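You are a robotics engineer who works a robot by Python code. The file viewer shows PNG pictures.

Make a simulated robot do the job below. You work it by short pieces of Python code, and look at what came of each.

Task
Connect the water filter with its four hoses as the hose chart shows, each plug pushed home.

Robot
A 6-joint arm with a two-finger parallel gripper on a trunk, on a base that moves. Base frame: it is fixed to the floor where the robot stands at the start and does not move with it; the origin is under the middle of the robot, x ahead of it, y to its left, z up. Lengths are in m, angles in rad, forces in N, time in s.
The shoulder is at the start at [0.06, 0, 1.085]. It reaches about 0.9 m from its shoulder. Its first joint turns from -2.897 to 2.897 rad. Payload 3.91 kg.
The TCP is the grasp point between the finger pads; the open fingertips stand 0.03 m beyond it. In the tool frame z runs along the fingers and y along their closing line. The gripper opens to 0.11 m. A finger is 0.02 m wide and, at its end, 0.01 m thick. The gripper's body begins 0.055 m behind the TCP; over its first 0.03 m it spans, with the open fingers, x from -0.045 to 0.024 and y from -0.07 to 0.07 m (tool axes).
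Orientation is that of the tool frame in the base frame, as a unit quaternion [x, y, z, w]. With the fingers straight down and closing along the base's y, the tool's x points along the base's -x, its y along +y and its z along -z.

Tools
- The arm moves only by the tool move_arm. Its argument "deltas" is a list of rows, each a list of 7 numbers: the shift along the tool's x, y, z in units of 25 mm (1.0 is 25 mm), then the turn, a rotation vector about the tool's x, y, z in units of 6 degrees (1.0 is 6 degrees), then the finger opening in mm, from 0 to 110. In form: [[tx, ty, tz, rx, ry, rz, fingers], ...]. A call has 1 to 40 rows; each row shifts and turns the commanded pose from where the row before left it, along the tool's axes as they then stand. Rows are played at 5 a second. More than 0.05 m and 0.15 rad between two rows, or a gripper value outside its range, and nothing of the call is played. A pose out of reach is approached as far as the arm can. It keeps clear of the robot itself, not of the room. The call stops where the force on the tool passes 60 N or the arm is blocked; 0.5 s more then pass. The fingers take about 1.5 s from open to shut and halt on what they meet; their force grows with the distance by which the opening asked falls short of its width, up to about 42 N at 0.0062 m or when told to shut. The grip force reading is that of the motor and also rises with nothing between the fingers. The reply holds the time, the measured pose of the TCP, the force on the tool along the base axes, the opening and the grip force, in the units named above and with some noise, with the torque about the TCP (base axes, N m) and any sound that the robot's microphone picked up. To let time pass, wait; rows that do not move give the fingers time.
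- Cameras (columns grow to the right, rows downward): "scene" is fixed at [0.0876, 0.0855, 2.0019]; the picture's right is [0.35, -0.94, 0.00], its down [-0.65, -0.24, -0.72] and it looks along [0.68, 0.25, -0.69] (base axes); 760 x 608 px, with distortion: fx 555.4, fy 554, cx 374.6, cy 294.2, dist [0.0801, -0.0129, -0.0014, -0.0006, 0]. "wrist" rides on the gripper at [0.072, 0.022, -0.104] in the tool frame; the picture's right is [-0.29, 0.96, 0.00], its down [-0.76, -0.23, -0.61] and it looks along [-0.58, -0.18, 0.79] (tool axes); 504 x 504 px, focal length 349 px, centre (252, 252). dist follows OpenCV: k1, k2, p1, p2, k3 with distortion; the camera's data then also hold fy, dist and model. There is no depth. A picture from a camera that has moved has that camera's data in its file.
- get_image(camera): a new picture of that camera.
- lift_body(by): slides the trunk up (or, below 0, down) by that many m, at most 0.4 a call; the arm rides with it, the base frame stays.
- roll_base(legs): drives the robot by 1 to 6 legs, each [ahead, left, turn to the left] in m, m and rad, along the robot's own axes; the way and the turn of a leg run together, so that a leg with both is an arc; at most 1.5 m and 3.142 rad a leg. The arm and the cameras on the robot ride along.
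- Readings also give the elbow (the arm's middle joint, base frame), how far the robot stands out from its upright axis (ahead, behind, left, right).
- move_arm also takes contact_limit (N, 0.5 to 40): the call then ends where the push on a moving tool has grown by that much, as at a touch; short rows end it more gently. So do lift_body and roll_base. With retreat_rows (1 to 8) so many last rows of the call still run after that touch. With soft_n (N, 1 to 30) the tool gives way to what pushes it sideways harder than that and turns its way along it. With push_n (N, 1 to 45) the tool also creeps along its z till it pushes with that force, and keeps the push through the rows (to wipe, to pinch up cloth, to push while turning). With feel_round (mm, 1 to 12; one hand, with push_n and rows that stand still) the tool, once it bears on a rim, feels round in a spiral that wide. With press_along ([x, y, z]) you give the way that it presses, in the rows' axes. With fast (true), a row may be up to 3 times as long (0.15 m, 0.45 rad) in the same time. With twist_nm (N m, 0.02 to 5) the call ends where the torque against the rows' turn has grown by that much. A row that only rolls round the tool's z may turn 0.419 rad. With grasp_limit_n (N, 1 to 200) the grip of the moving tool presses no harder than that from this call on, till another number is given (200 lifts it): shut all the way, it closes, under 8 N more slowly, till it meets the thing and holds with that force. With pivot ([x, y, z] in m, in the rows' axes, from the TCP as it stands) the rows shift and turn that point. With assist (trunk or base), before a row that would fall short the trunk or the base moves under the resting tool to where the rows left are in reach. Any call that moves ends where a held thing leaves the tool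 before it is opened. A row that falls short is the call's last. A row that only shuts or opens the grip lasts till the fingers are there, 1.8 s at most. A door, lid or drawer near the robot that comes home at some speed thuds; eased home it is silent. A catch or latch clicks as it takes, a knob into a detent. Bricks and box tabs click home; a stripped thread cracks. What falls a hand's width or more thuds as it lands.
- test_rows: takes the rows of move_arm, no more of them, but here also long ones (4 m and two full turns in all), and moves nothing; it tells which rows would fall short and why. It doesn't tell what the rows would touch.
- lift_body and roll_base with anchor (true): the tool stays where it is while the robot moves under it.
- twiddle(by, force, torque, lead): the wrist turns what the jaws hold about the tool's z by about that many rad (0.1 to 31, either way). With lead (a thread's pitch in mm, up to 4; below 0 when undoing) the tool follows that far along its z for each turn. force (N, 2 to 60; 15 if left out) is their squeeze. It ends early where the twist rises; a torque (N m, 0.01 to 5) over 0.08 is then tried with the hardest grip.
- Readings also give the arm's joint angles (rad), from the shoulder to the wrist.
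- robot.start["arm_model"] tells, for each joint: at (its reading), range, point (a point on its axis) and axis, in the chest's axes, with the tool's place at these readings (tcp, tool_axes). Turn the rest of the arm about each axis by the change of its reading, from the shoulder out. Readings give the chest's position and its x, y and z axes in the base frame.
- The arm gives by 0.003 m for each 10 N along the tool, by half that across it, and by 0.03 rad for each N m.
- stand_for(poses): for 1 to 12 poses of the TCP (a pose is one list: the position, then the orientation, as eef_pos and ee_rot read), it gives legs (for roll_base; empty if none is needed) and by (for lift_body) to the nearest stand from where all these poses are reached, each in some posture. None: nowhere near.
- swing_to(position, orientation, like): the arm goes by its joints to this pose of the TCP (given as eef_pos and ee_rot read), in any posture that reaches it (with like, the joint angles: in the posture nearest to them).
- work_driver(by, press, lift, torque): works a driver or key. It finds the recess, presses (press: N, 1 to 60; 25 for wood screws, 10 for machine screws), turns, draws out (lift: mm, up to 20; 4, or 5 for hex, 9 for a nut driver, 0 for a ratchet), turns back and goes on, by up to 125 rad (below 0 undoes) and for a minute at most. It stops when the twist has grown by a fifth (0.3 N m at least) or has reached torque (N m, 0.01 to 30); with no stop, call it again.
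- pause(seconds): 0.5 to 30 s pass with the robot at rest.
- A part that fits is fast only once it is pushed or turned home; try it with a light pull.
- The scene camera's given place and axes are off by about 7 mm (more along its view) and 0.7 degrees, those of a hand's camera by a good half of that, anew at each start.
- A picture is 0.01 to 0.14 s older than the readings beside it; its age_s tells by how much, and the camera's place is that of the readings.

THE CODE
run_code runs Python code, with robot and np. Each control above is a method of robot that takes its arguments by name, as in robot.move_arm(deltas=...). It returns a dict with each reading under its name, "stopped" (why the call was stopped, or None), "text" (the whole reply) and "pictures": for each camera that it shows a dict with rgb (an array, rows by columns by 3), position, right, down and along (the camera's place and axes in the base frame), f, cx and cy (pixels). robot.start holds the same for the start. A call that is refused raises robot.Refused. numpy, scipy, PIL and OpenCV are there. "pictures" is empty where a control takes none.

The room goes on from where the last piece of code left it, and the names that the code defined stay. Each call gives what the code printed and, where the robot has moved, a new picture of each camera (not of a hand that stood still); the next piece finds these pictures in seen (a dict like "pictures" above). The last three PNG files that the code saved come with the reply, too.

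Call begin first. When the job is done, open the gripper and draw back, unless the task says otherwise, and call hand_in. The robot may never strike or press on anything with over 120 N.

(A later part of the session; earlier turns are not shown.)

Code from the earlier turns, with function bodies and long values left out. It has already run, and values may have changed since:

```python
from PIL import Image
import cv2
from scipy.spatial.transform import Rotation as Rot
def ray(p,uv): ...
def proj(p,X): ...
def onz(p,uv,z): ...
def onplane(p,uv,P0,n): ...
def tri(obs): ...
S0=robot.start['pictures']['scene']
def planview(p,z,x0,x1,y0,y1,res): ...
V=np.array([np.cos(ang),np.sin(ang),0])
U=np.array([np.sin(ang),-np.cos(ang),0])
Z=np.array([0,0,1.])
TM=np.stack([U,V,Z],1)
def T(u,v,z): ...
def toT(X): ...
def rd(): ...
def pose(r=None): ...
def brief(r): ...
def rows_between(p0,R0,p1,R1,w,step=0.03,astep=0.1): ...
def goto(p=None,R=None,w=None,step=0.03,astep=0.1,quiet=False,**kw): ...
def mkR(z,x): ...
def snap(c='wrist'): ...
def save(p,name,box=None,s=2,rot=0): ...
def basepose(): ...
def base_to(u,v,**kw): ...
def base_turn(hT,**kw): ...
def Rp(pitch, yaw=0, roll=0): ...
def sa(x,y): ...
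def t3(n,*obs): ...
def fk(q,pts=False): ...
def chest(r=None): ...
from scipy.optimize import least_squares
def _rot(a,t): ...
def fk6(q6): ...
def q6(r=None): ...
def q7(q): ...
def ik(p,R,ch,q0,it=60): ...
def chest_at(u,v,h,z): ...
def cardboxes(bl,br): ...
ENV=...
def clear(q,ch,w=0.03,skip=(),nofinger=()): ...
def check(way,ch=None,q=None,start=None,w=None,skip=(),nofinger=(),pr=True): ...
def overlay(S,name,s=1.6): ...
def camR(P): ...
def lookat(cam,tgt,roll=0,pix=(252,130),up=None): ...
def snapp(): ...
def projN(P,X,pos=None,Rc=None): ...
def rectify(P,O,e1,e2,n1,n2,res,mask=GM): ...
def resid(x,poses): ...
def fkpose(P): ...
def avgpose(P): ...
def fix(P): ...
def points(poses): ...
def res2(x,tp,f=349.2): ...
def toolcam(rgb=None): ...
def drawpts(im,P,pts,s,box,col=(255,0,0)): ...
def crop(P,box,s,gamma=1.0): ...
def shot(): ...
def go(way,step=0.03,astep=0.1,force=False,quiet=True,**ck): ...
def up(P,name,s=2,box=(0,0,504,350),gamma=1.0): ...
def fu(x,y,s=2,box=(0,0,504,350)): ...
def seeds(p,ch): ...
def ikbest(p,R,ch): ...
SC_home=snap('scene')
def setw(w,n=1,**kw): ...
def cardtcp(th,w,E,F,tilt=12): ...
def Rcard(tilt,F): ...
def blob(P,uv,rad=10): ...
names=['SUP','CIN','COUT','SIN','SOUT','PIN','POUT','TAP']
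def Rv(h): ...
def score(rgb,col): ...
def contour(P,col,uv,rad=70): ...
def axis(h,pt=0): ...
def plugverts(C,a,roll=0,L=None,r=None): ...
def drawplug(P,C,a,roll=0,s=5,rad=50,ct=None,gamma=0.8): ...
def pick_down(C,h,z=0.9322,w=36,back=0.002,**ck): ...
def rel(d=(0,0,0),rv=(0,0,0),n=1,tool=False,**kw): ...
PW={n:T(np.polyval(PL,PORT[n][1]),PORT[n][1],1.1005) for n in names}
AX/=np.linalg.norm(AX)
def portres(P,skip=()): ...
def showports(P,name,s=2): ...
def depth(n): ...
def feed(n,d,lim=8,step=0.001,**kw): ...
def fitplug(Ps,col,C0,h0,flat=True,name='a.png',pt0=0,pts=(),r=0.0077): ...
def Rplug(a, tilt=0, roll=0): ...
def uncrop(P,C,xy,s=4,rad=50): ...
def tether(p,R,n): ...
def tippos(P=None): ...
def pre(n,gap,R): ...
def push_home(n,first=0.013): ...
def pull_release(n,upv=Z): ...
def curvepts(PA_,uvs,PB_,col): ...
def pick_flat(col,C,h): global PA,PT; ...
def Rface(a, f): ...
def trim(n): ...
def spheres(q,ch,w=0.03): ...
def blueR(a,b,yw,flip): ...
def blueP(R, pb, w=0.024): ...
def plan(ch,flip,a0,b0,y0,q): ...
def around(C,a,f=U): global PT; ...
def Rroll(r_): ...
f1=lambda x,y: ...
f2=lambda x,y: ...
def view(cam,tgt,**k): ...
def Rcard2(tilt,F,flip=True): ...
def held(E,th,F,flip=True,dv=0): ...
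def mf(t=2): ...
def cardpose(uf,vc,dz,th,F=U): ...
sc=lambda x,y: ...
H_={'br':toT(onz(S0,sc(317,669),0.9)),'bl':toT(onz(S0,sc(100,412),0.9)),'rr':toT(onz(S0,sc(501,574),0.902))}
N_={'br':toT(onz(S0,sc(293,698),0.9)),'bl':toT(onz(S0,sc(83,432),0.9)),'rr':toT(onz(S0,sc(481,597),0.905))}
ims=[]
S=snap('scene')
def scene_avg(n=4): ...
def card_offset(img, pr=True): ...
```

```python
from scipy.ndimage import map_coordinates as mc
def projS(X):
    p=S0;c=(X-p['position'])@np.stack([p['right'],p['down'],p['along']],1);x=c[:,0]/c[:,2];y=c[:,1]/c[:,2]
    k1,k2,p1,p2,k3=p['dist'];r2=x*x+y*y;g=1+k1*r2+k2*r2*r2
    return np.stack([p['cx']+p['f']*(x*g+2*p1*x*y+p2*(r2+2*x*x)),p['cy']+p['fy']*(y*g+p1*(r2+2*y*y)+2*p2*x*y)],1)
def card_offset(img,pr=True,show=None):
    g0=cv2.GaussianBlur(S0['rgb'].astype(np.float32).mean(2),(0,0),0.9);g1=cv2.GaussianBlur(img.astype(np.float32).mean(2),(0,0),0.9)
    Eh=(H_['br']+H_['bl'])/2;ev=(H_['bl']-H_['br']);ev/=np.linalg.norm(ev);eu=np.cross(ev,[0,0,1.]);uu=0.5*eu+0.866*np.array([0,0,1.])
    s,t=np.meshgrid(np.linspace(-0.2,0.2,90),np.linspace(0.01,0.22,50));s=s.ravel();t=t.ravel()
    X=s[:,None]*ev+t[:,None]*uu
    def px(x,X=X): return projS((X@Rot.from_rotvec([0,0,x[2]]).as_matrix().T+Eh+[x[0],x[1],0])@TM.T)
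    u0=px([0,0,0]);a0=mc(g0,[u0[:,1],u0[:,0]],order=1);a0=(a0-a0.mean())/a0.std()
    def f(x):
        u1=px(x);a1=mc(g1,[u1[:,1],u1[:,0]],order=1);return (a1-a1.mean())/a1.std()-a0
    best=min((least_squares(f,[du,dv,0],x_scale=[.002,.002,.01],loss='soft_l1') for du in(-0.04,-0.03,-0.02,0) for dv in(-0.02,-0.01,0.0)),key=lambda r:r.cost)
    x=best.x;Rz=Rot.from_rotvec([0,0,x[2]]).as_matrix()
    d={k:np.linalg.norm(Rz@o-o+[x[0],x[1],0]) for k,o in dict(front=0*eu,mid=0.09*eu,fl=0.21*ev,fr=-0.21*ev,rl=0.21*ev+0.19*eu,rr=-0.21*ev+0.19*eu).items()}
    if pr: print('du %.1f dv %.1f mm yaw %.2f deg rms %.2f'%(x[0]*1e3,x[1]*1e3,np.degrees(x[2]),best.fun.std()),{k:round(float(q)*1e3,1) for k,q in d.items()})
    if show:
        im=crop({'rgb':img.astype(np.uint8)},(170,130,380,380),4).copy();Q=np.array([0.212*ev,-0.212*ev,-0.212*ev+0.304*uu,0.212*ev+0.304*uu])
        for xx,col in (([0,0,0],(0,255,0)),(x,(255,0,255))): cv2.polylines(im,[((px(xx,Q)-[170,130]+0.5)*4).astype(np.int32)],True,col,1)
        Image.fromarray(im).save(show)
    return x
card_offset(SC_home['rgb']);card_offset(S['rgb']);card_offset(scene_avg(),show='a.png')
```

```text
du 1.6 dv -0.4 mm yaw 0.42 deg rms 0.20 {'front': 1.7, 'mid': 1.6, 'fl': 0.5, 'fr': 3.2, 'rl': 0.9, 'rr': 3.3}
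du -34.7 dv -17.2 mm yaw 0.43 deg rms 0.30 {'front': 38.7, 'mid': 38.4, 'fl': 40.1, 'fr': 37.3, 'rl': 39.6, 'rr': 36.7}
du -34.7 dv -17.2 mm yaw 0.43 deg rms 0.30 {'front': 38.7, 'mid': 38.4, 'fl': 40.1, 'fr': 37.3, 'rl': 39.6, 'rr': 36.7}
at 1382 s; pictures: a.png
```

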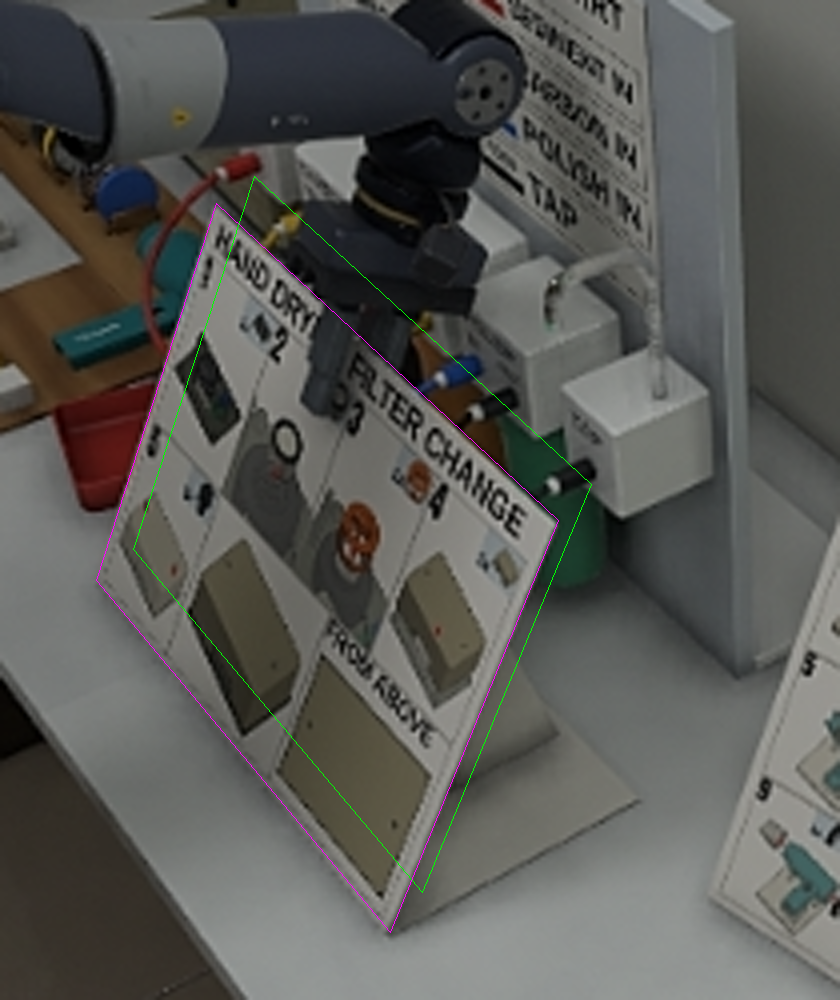

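```python
I=shot()
def ovl(Ec):
    im=crop(I,(0,0,504,350),2).copy()
    for s in np.linspace(-0.21,0.21,43):
        for t_,col in((0.304,(255,0,0)),(0.0,(0,255,0))):
            uv=projN(I,Ec+t_*(0.5*U+0.866*Z)+s*V)
            if np.all(np.abs(uv)<2000): cv2.circle(im,(int(uv[0]*2+1),int(uv[1]*2+1)),2,col,-1)
    return im
Ec=T(0.336,1.205,0.9);Image.fromarray(ovl(Ec)).save('a.png')
R12=Rcard2(12,U);N12=np.cos(np.radians(12))*U-np.sin(np.radians(12))*Z
pa=cardtcp(30,32,Ec,U)+0.014*V+0.006*N12
way=[(pa,R12),(pa-0.062*R12[:,2],R12),(T(0.40,1.22,1.27),Rcard2(5,U))]
print(check(way,w=0.038))
p0,R0=pose();npan=np.cos(np.radians(30))*U-0.5*Z;upan=0.5*U+0.866*Z
for p1,R1 in way[:2]:
    rv=Rot.from_matrix(R0.T@R1).as_rotvec()
    for f_ in np.linspace(0,1,5):
        p_=p0+(p1-p0)*f_;R_=R0@Rot.from_rotvec(rv*f_).as_matrix();out=[]
        for s in(-1,1):
            pts=np.array([p_+R_@[0,s*0.019,z] for z in np.linspace(-0.04,0.03,29)])-Ec
            m=pts@upan<0.305;out.append(np.round(np.abs(pts[m]@npan).min()*1000,1) if m.any() else None)
        print(out,end=' ')
    p0,R0=p1,R1;print()
```

```text
-> [0.476 1.219 1.143] err 0.0000 dq 0.09 q5min 1.49 [-0.02  0.56  1.31  0.    1.49 -1.56] {'blocks': (0.031, 'body'), 'tap': (0.027, 'cam')}
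  -> [0.488 1.219 1.204] err 0.0000 dq 0.05 q5min 1.53 [-0.02  0.54  1.14  0.    1.67 -1.56] {'tap': (0.043, 'cam')}
  -> [0.4  1.22 1.27] err 0.0000 dq 0.05 q5min 1.64 [-0.02  0.2   1.38  0.    1.65 -1.55] {}
(True, array([-0.0244,  0.2036,  1.377 ,  0.0019,  1.648 , -1.5494]))
[np.float64(14.6), np.float64(22.0)] [np.float64(13.9), np.float64(19.0)] [np.float64(13.4), np.float64(16.0)] [np.float64(12.7), np.float64(12.8)] [np.float64(11.9), np.float64(9.6)] 
[np.float64(11.9), np.float64(9.6)] [np.float64(11.7), np.float64(14.4)] [np.float64(11.5), np.float64(19.2)] [np.float64(11.4), np.float64(24.0)] [None, None]
at 1383 s; pictures: scene, wrist, a.png
```

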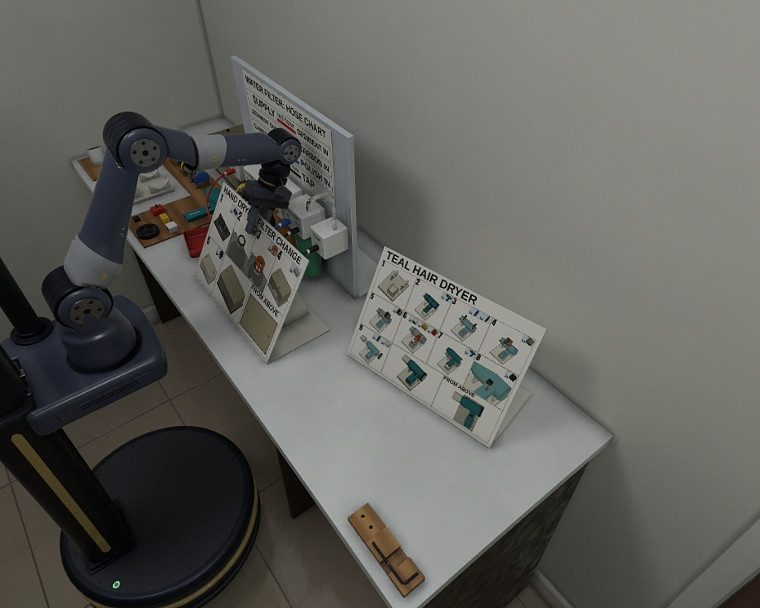

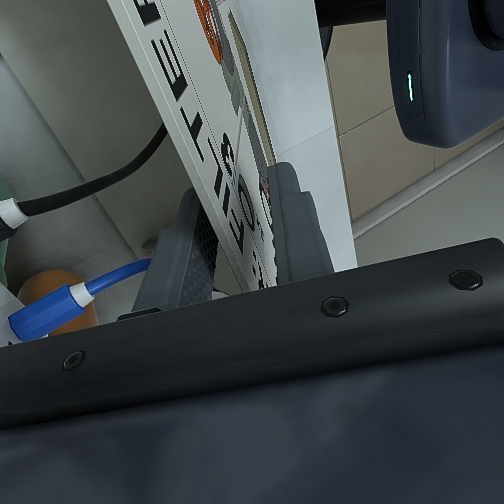

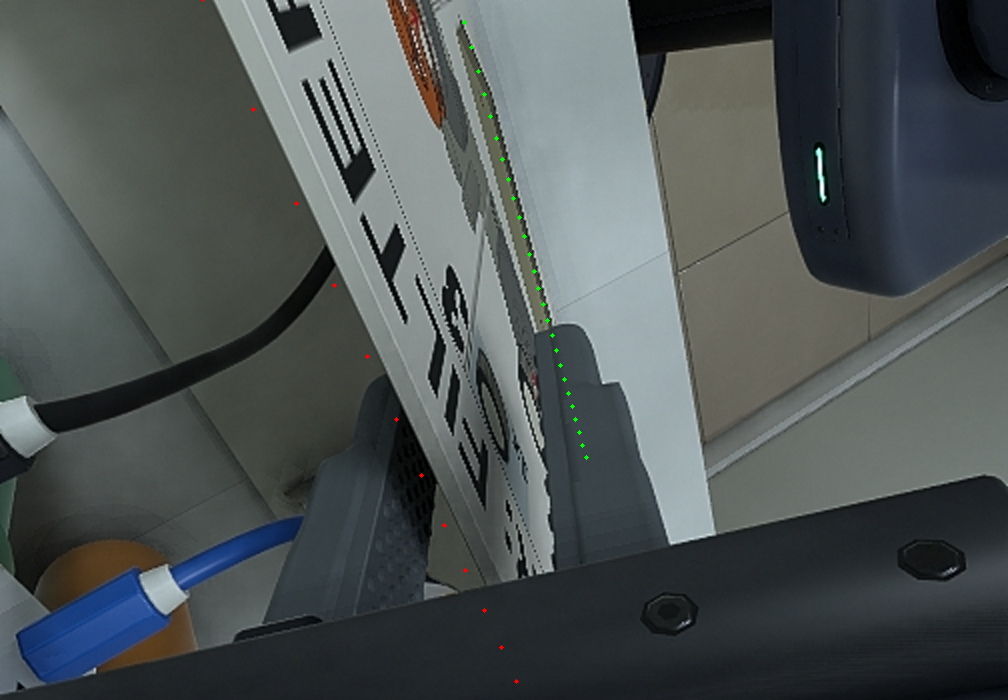

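```python
setw(38,1)
pa=pa-0.003*U
r=goto(pa,R12,step=0.004,astep=0.025,contact_limit=2.5)
if not r['stopped']:
    r=goto(pa-0.065*R12[:,2],R12,step=0.005,contact_limit=2.5)
I=shot();Image.fromarray(crop(I,(0,0,504,350),2)).save('b.png')
card_offset(scene_avg(),show='a.png')
```

```text
stop None | T [0.4743 1.2179 1.1468] z [-0.4788  0.0013 -0.8779] x [-0.0025 -1.     -0.0001] | F [ 0.1  0.8 -0.1] w 0.0376 g 0.0 q [-0.014, 0.712, 0.0, 1.107, 0.007, 1.82, -1.559]
stop None | T [0.4729 1.2199 1.1444] z [-0.2057  0.0012 -0.9786] x [-0.0008 -1.     -0.0011] | F [-0.6  0.3 -0.6] w 0.0376 g 0.0 q [-0.017, 0.545, 0.0, 1.318, 0.005, 1.484, -1.555]
stop None | T [0.4858 1.2179 1.2067] z [-0.2057  0.0012 -0.9786] x [-0.0008 -1.     -0.0011] | F [ 0.3  0.1 -0.5] w 0.0376 g 0.1 q [-0.014, 0.531, 0.0, 1.148, 0.003, 1.669, -1.559]
du -34.7 dv -17.2 mm yaw 0.44 deg rms 0.26 {'front': 38.7, 'mid': 38.4, 'fl': 40.2, 'fr': 37.3, 'rl': 39.6, 'rr': 36.7}
at 1390 s; pictures: scene, wrist, b.png, a.png
```

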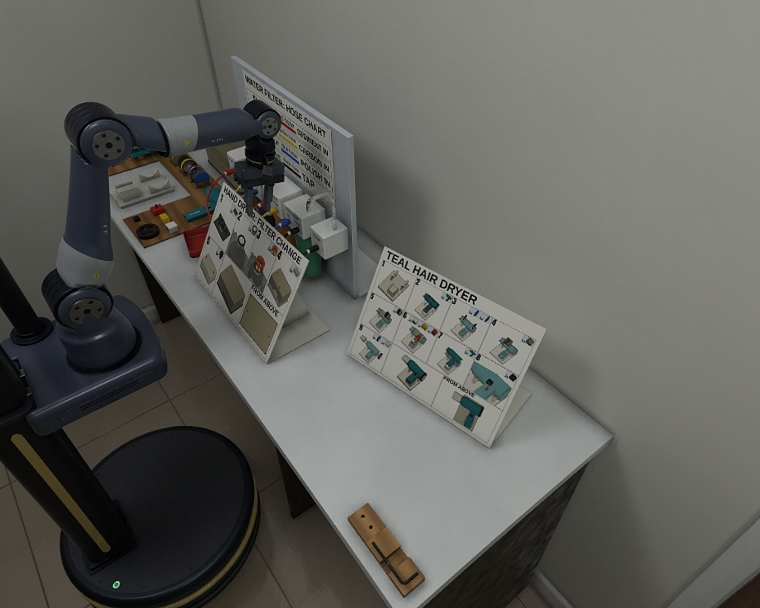

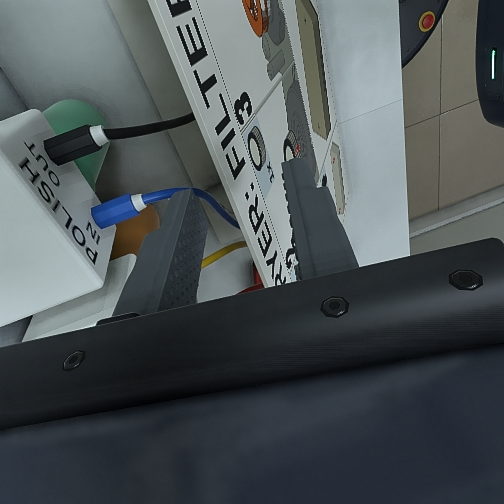

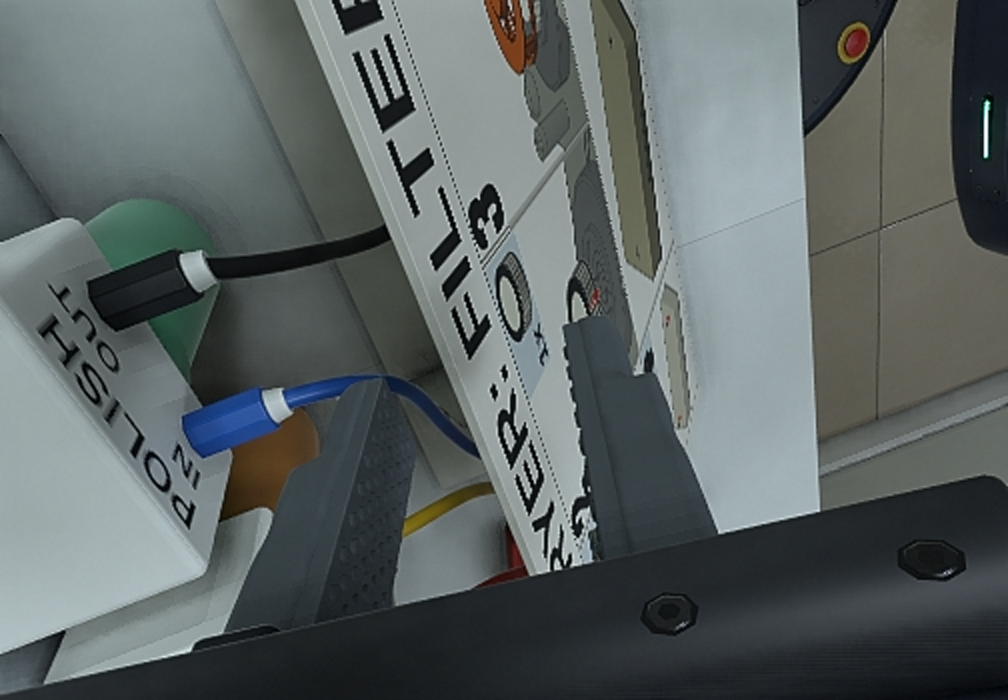

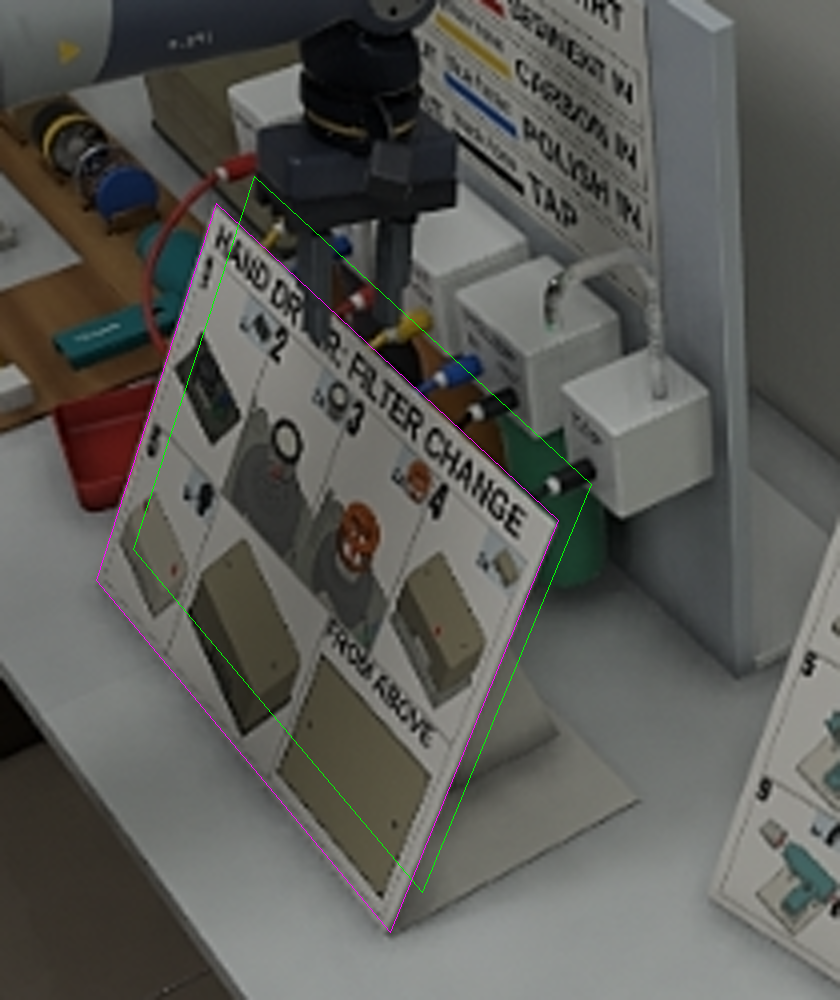

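```python
ENV['card1']=cardboxes((0.333,1.415),(0.335,0.995))
go([(T(0.44,1.24,1.27),Rv(90)),(T(0.47,1.25,1.27),Rv(0))],step=0.015,astep=0.07)
setw(100,1)
go([(T(0.505,1.25,1.26),Rv(0))],step=0.015);Fa=shot();up(Fa,'a.png')
go([(T(0.505,1.44,1.26),Rv(0))],step=0.015);Fb=shot();up(Fb,'b.png')
def marks(P):
    im=crop(P,(0,0,504,350),3).copy()
    for n in names:
        uv=projN(P,PW[n]-0.031*AX);cv2.drawMarker(im,tuple(((uv+0.5)*3).astype(int)),(255,0,255),cv2.MARKER_CROSS,9,1)
    return im[::-1,::-1]
Image.fromarray(marks(Fa)).save('a.png');Image.fromarray(marks(Fb)).save('b.png')
```

```text
stop None | T [0.4701 1.2498 1.2683] z [-0.0063  0.0002 -1.    ] x [-1.     -0.0042  0.0063] | F [-0.4  0.   0. ] w 0.0376 g 0.1 q [-0.087, 0.353, 0.0, 1.197, 0.0, 1.597, 0.08]
stop None | T [0.47   1.2501 1.2686] z [ 0.0031 -0.0033 -1.    ] x [-1.     -0.0042 -0.003 ] | F [0.2 0.  1. ] w 0.1002 g 0.1 q [-0.089, 0.347, 0.0, 1.203, -0.002, 1.588, 0.08]
stop None | T [0.504  1.2503 1.2591] z [ 0.  0. -1.] x [-1.      0.0041  0.    ] | F [ 0.1 -0.  -0.5] w 0.1002 g 0.0 q [-0.084, 0.447, 0.0, 1.096, -0.002, 1.597, 0.084]
stop None | T [0.504  1.4396 1.26  ] z [-0.0063  0.0002 -1.    ] x [-1.     -0.0023  0.0063] | F [0.9 0.8 0. ] w 0.1002 g 0.1 q [-0.454, 0.602, 0.0, 0.867, 0.003, 1.676, 0.447]
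at 1403 s; pictures: scene, wrist, a.png, b.png
```

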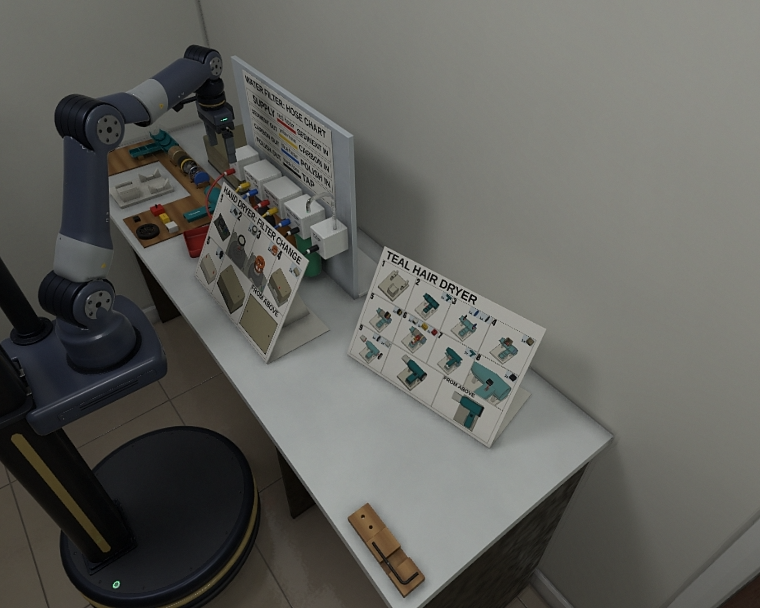

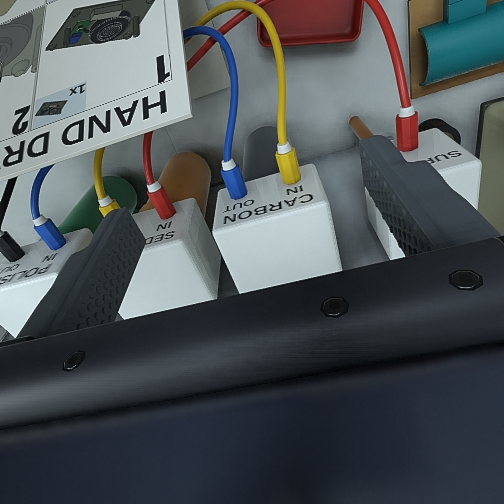

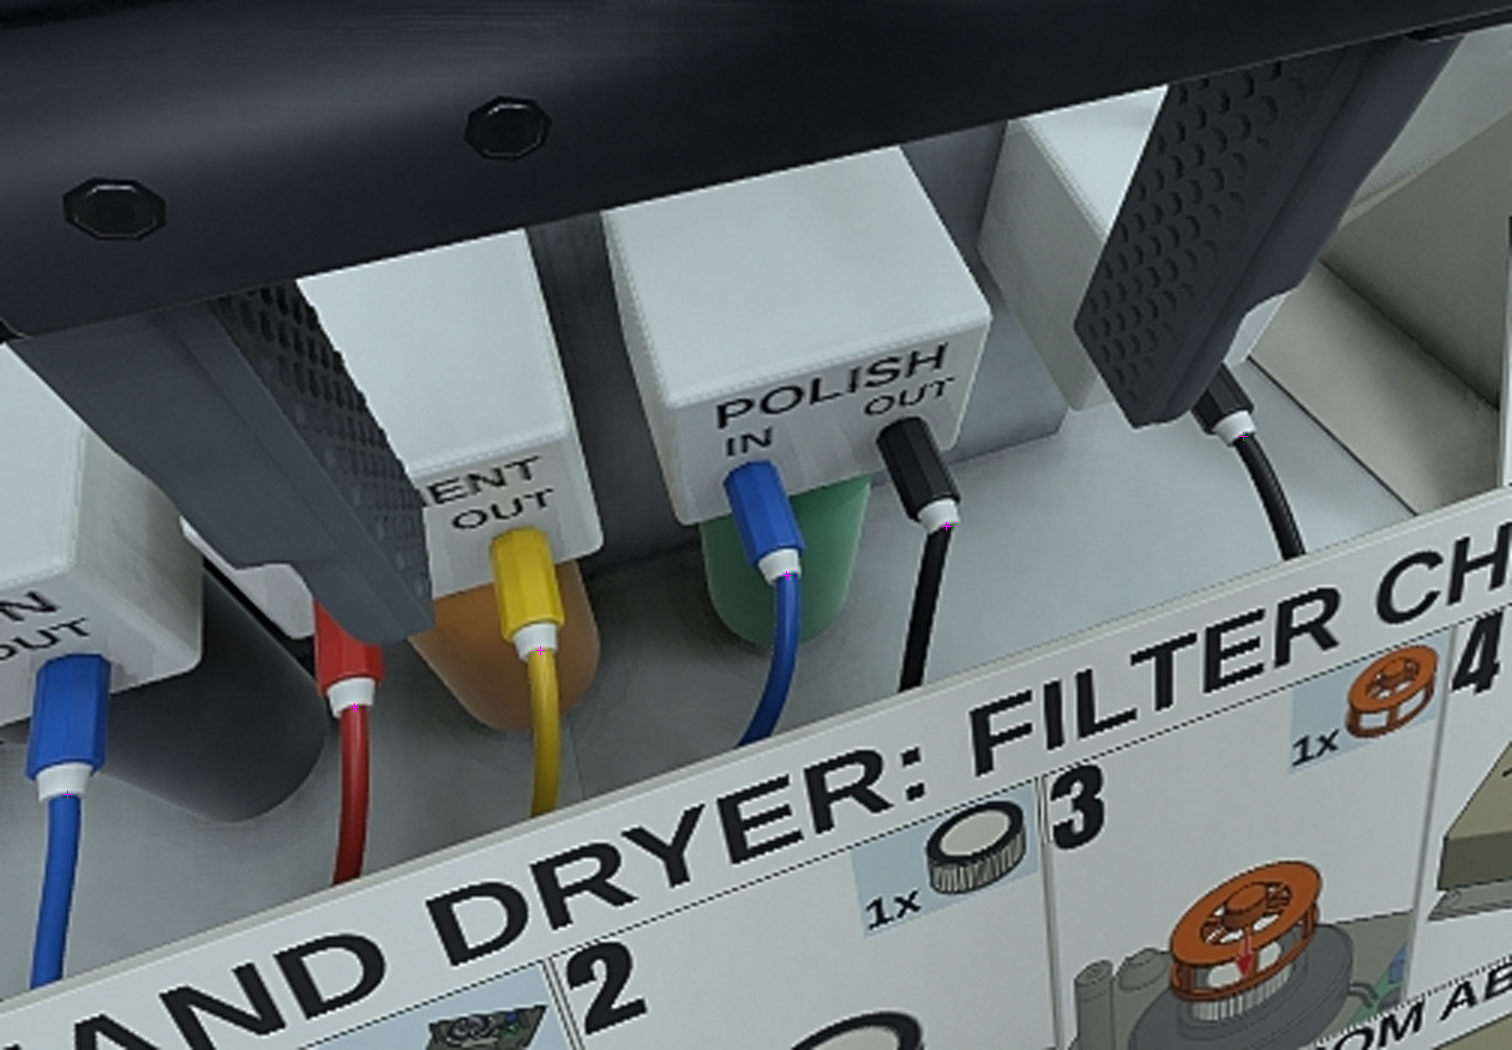

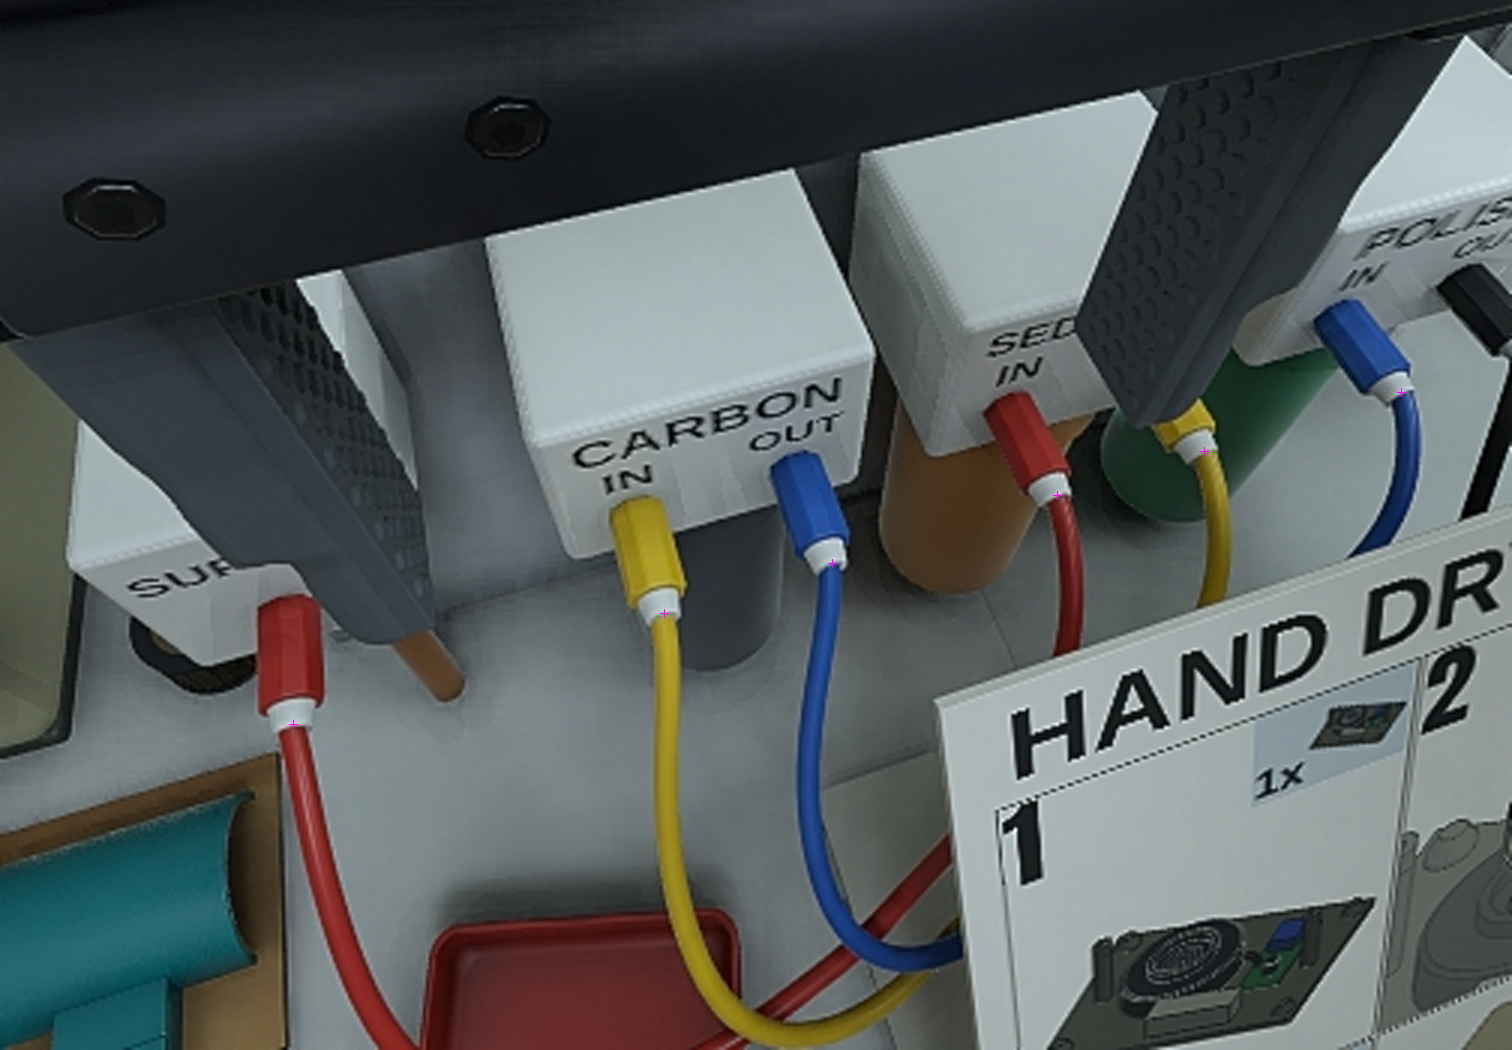

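```python
go([(T(0.42,1.30,1.32),Rv(0)),(T(0.33,1.21,1.33),Rv(0))],step=0.02)
base_to(-0.40,1.21);base_to(-0.40,0.45)
mf(20)
img=scene_avg();card_offset(img)
Image.fromarray(np.hstack([crop(P,(60,40,620,608),1.5) for P in (S0,{'rgb':img.astype(np.uint8)})])).save('a.png')
Image.fromarray(crop({'rgb':img.astype(np.uint8)},(190,50,370,290),5,0.8)).save('b.png')
print(rd()['text'])
```

```text
stop None | T [0.3301 1.2094 1.3297] z [ 0.0006 -0.0019 -1.    ] x [-1.      0.006  -0.0006] | F [-0.2  0.3 -0.5] w 0.1002 g 0.1 q [0.005, -0.042, 0.0, 1.443, -0.003, 1.738, -0.005]
base [-0.396  1.212  0.001] None
base [-0.405  0.456 -0.007] None
meanF [-0.01 -0.03 -0.02] tq [-0.01 -0.01  0.02] []
du -34.7 dv -17.7 mm yaw 0.54 deg rms 0.05 {'front': 38.9, 'mid': 38.6, 'fl': 40.7, 'fr': 37.2, 'rl': 40.0, 'rr': 36.4}
clock: 1434.5
eef_pos: [0.1978, 0.4093, 1.3296]
ee_rot: [0.287, 0.958, -0.003, 0.0]
force: [-0.4, 0.7, -0.1]
mean force: [-0.18, 0.54, 0.12]
ft_torque: [-0.02, -0.01, -0.02]
gripper_width: 0.1002
grasp_force: 0.1
joint angles: [0.003, -0.042, 0.0, 1.443, -0.005, 1.74, -0.002]
elbow: [-0.0827, 0.598, 1.5091]
trunk travel left (down, up): [-0.585, 0.005]
robot x, y, heading: [-0.0937, 0.6025, -0.579]
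stands out: [0.396, 0.296, 0.296, 0.296]
chest position: [-0.0944, 0.6033, 1.1454]
chest axes: [[0.8358, -0.549, -0.0001], [0.549, 0.8358, -0.0005], [0.0003, 0.0003, 1.0]]
at 1435 s; pictures: scene, wrist, a.png, b.png
```

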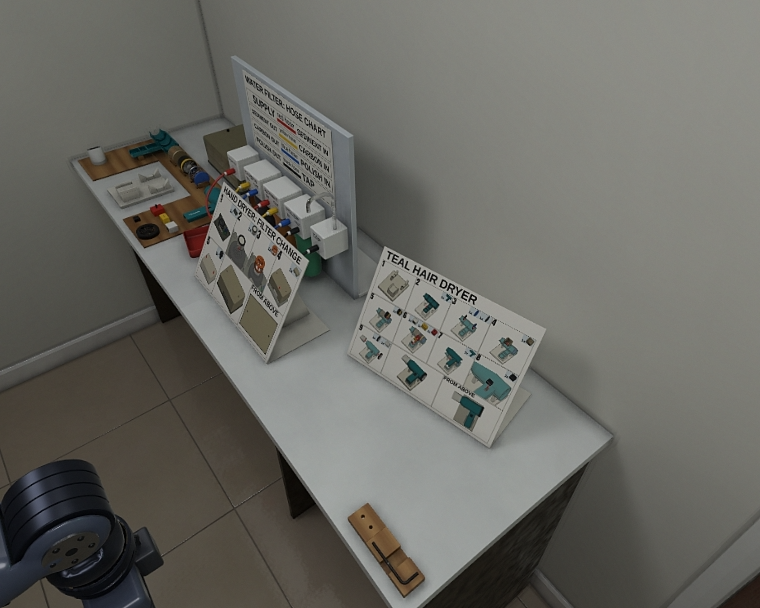

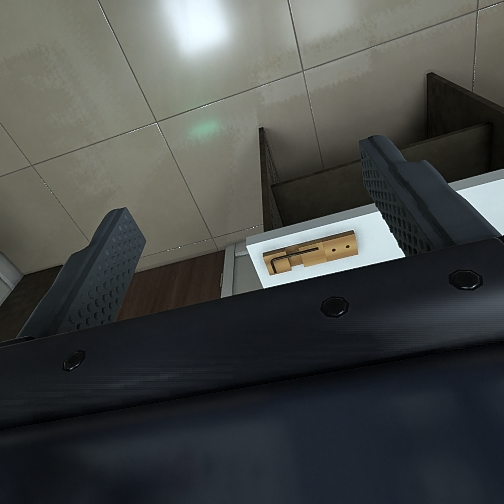

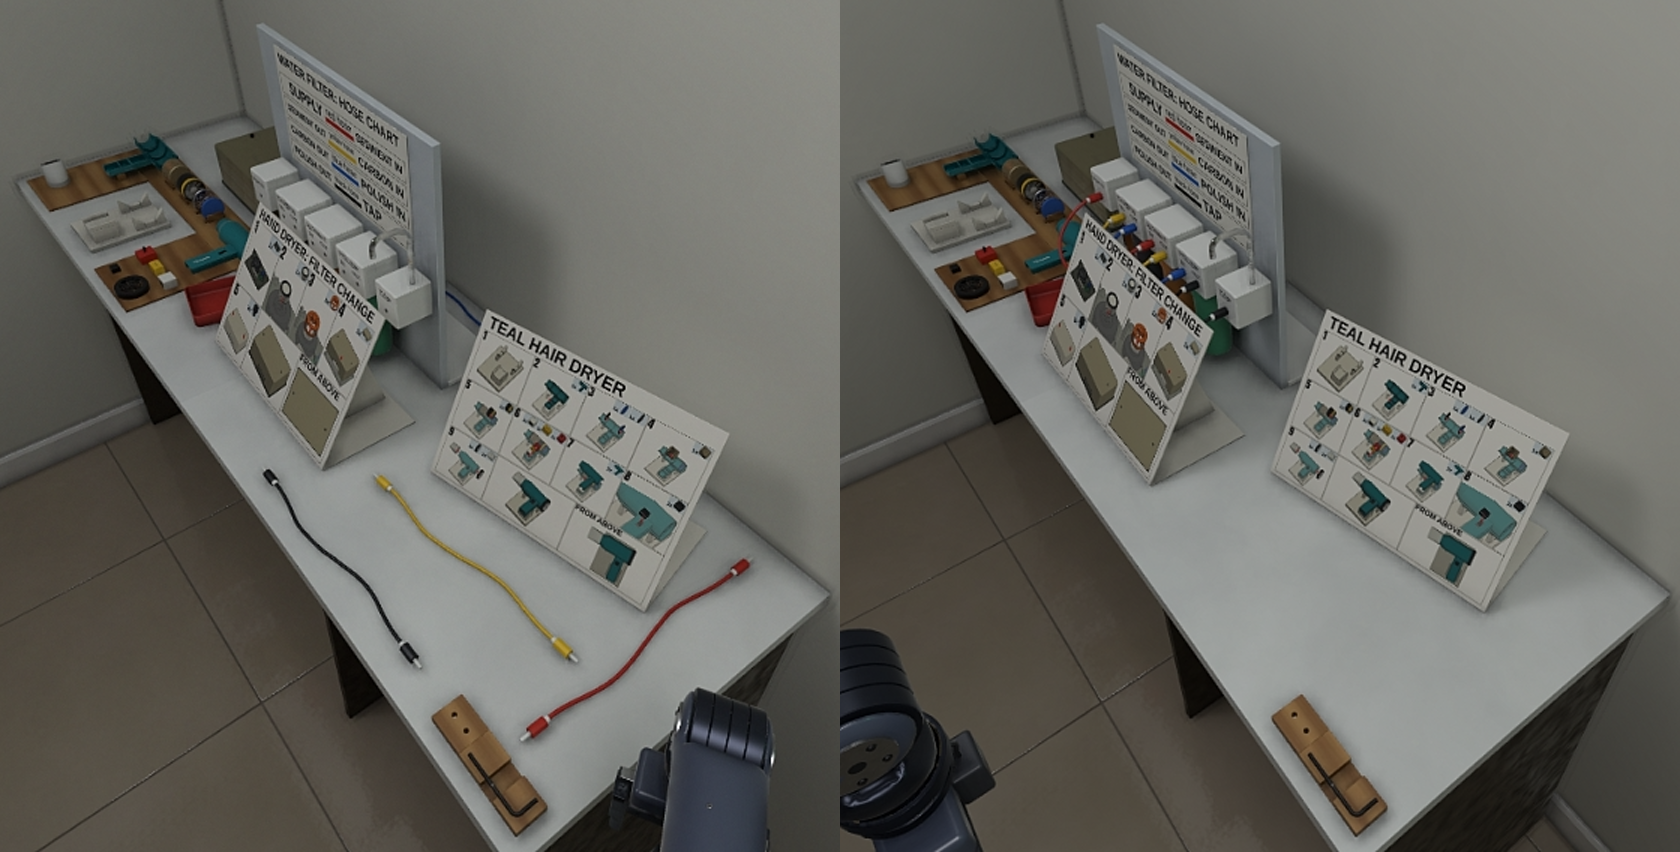

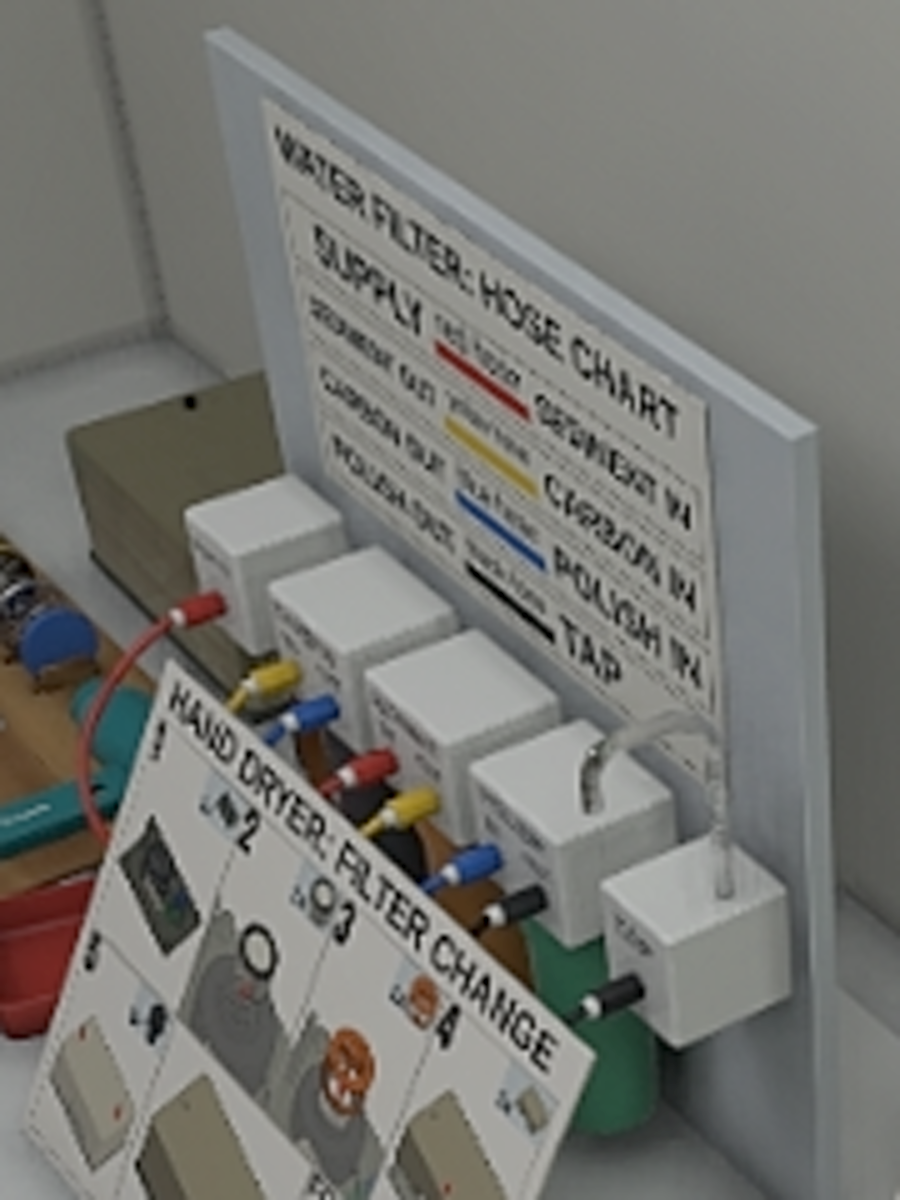

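Request:
hand_in()

```text
Handed in.
```

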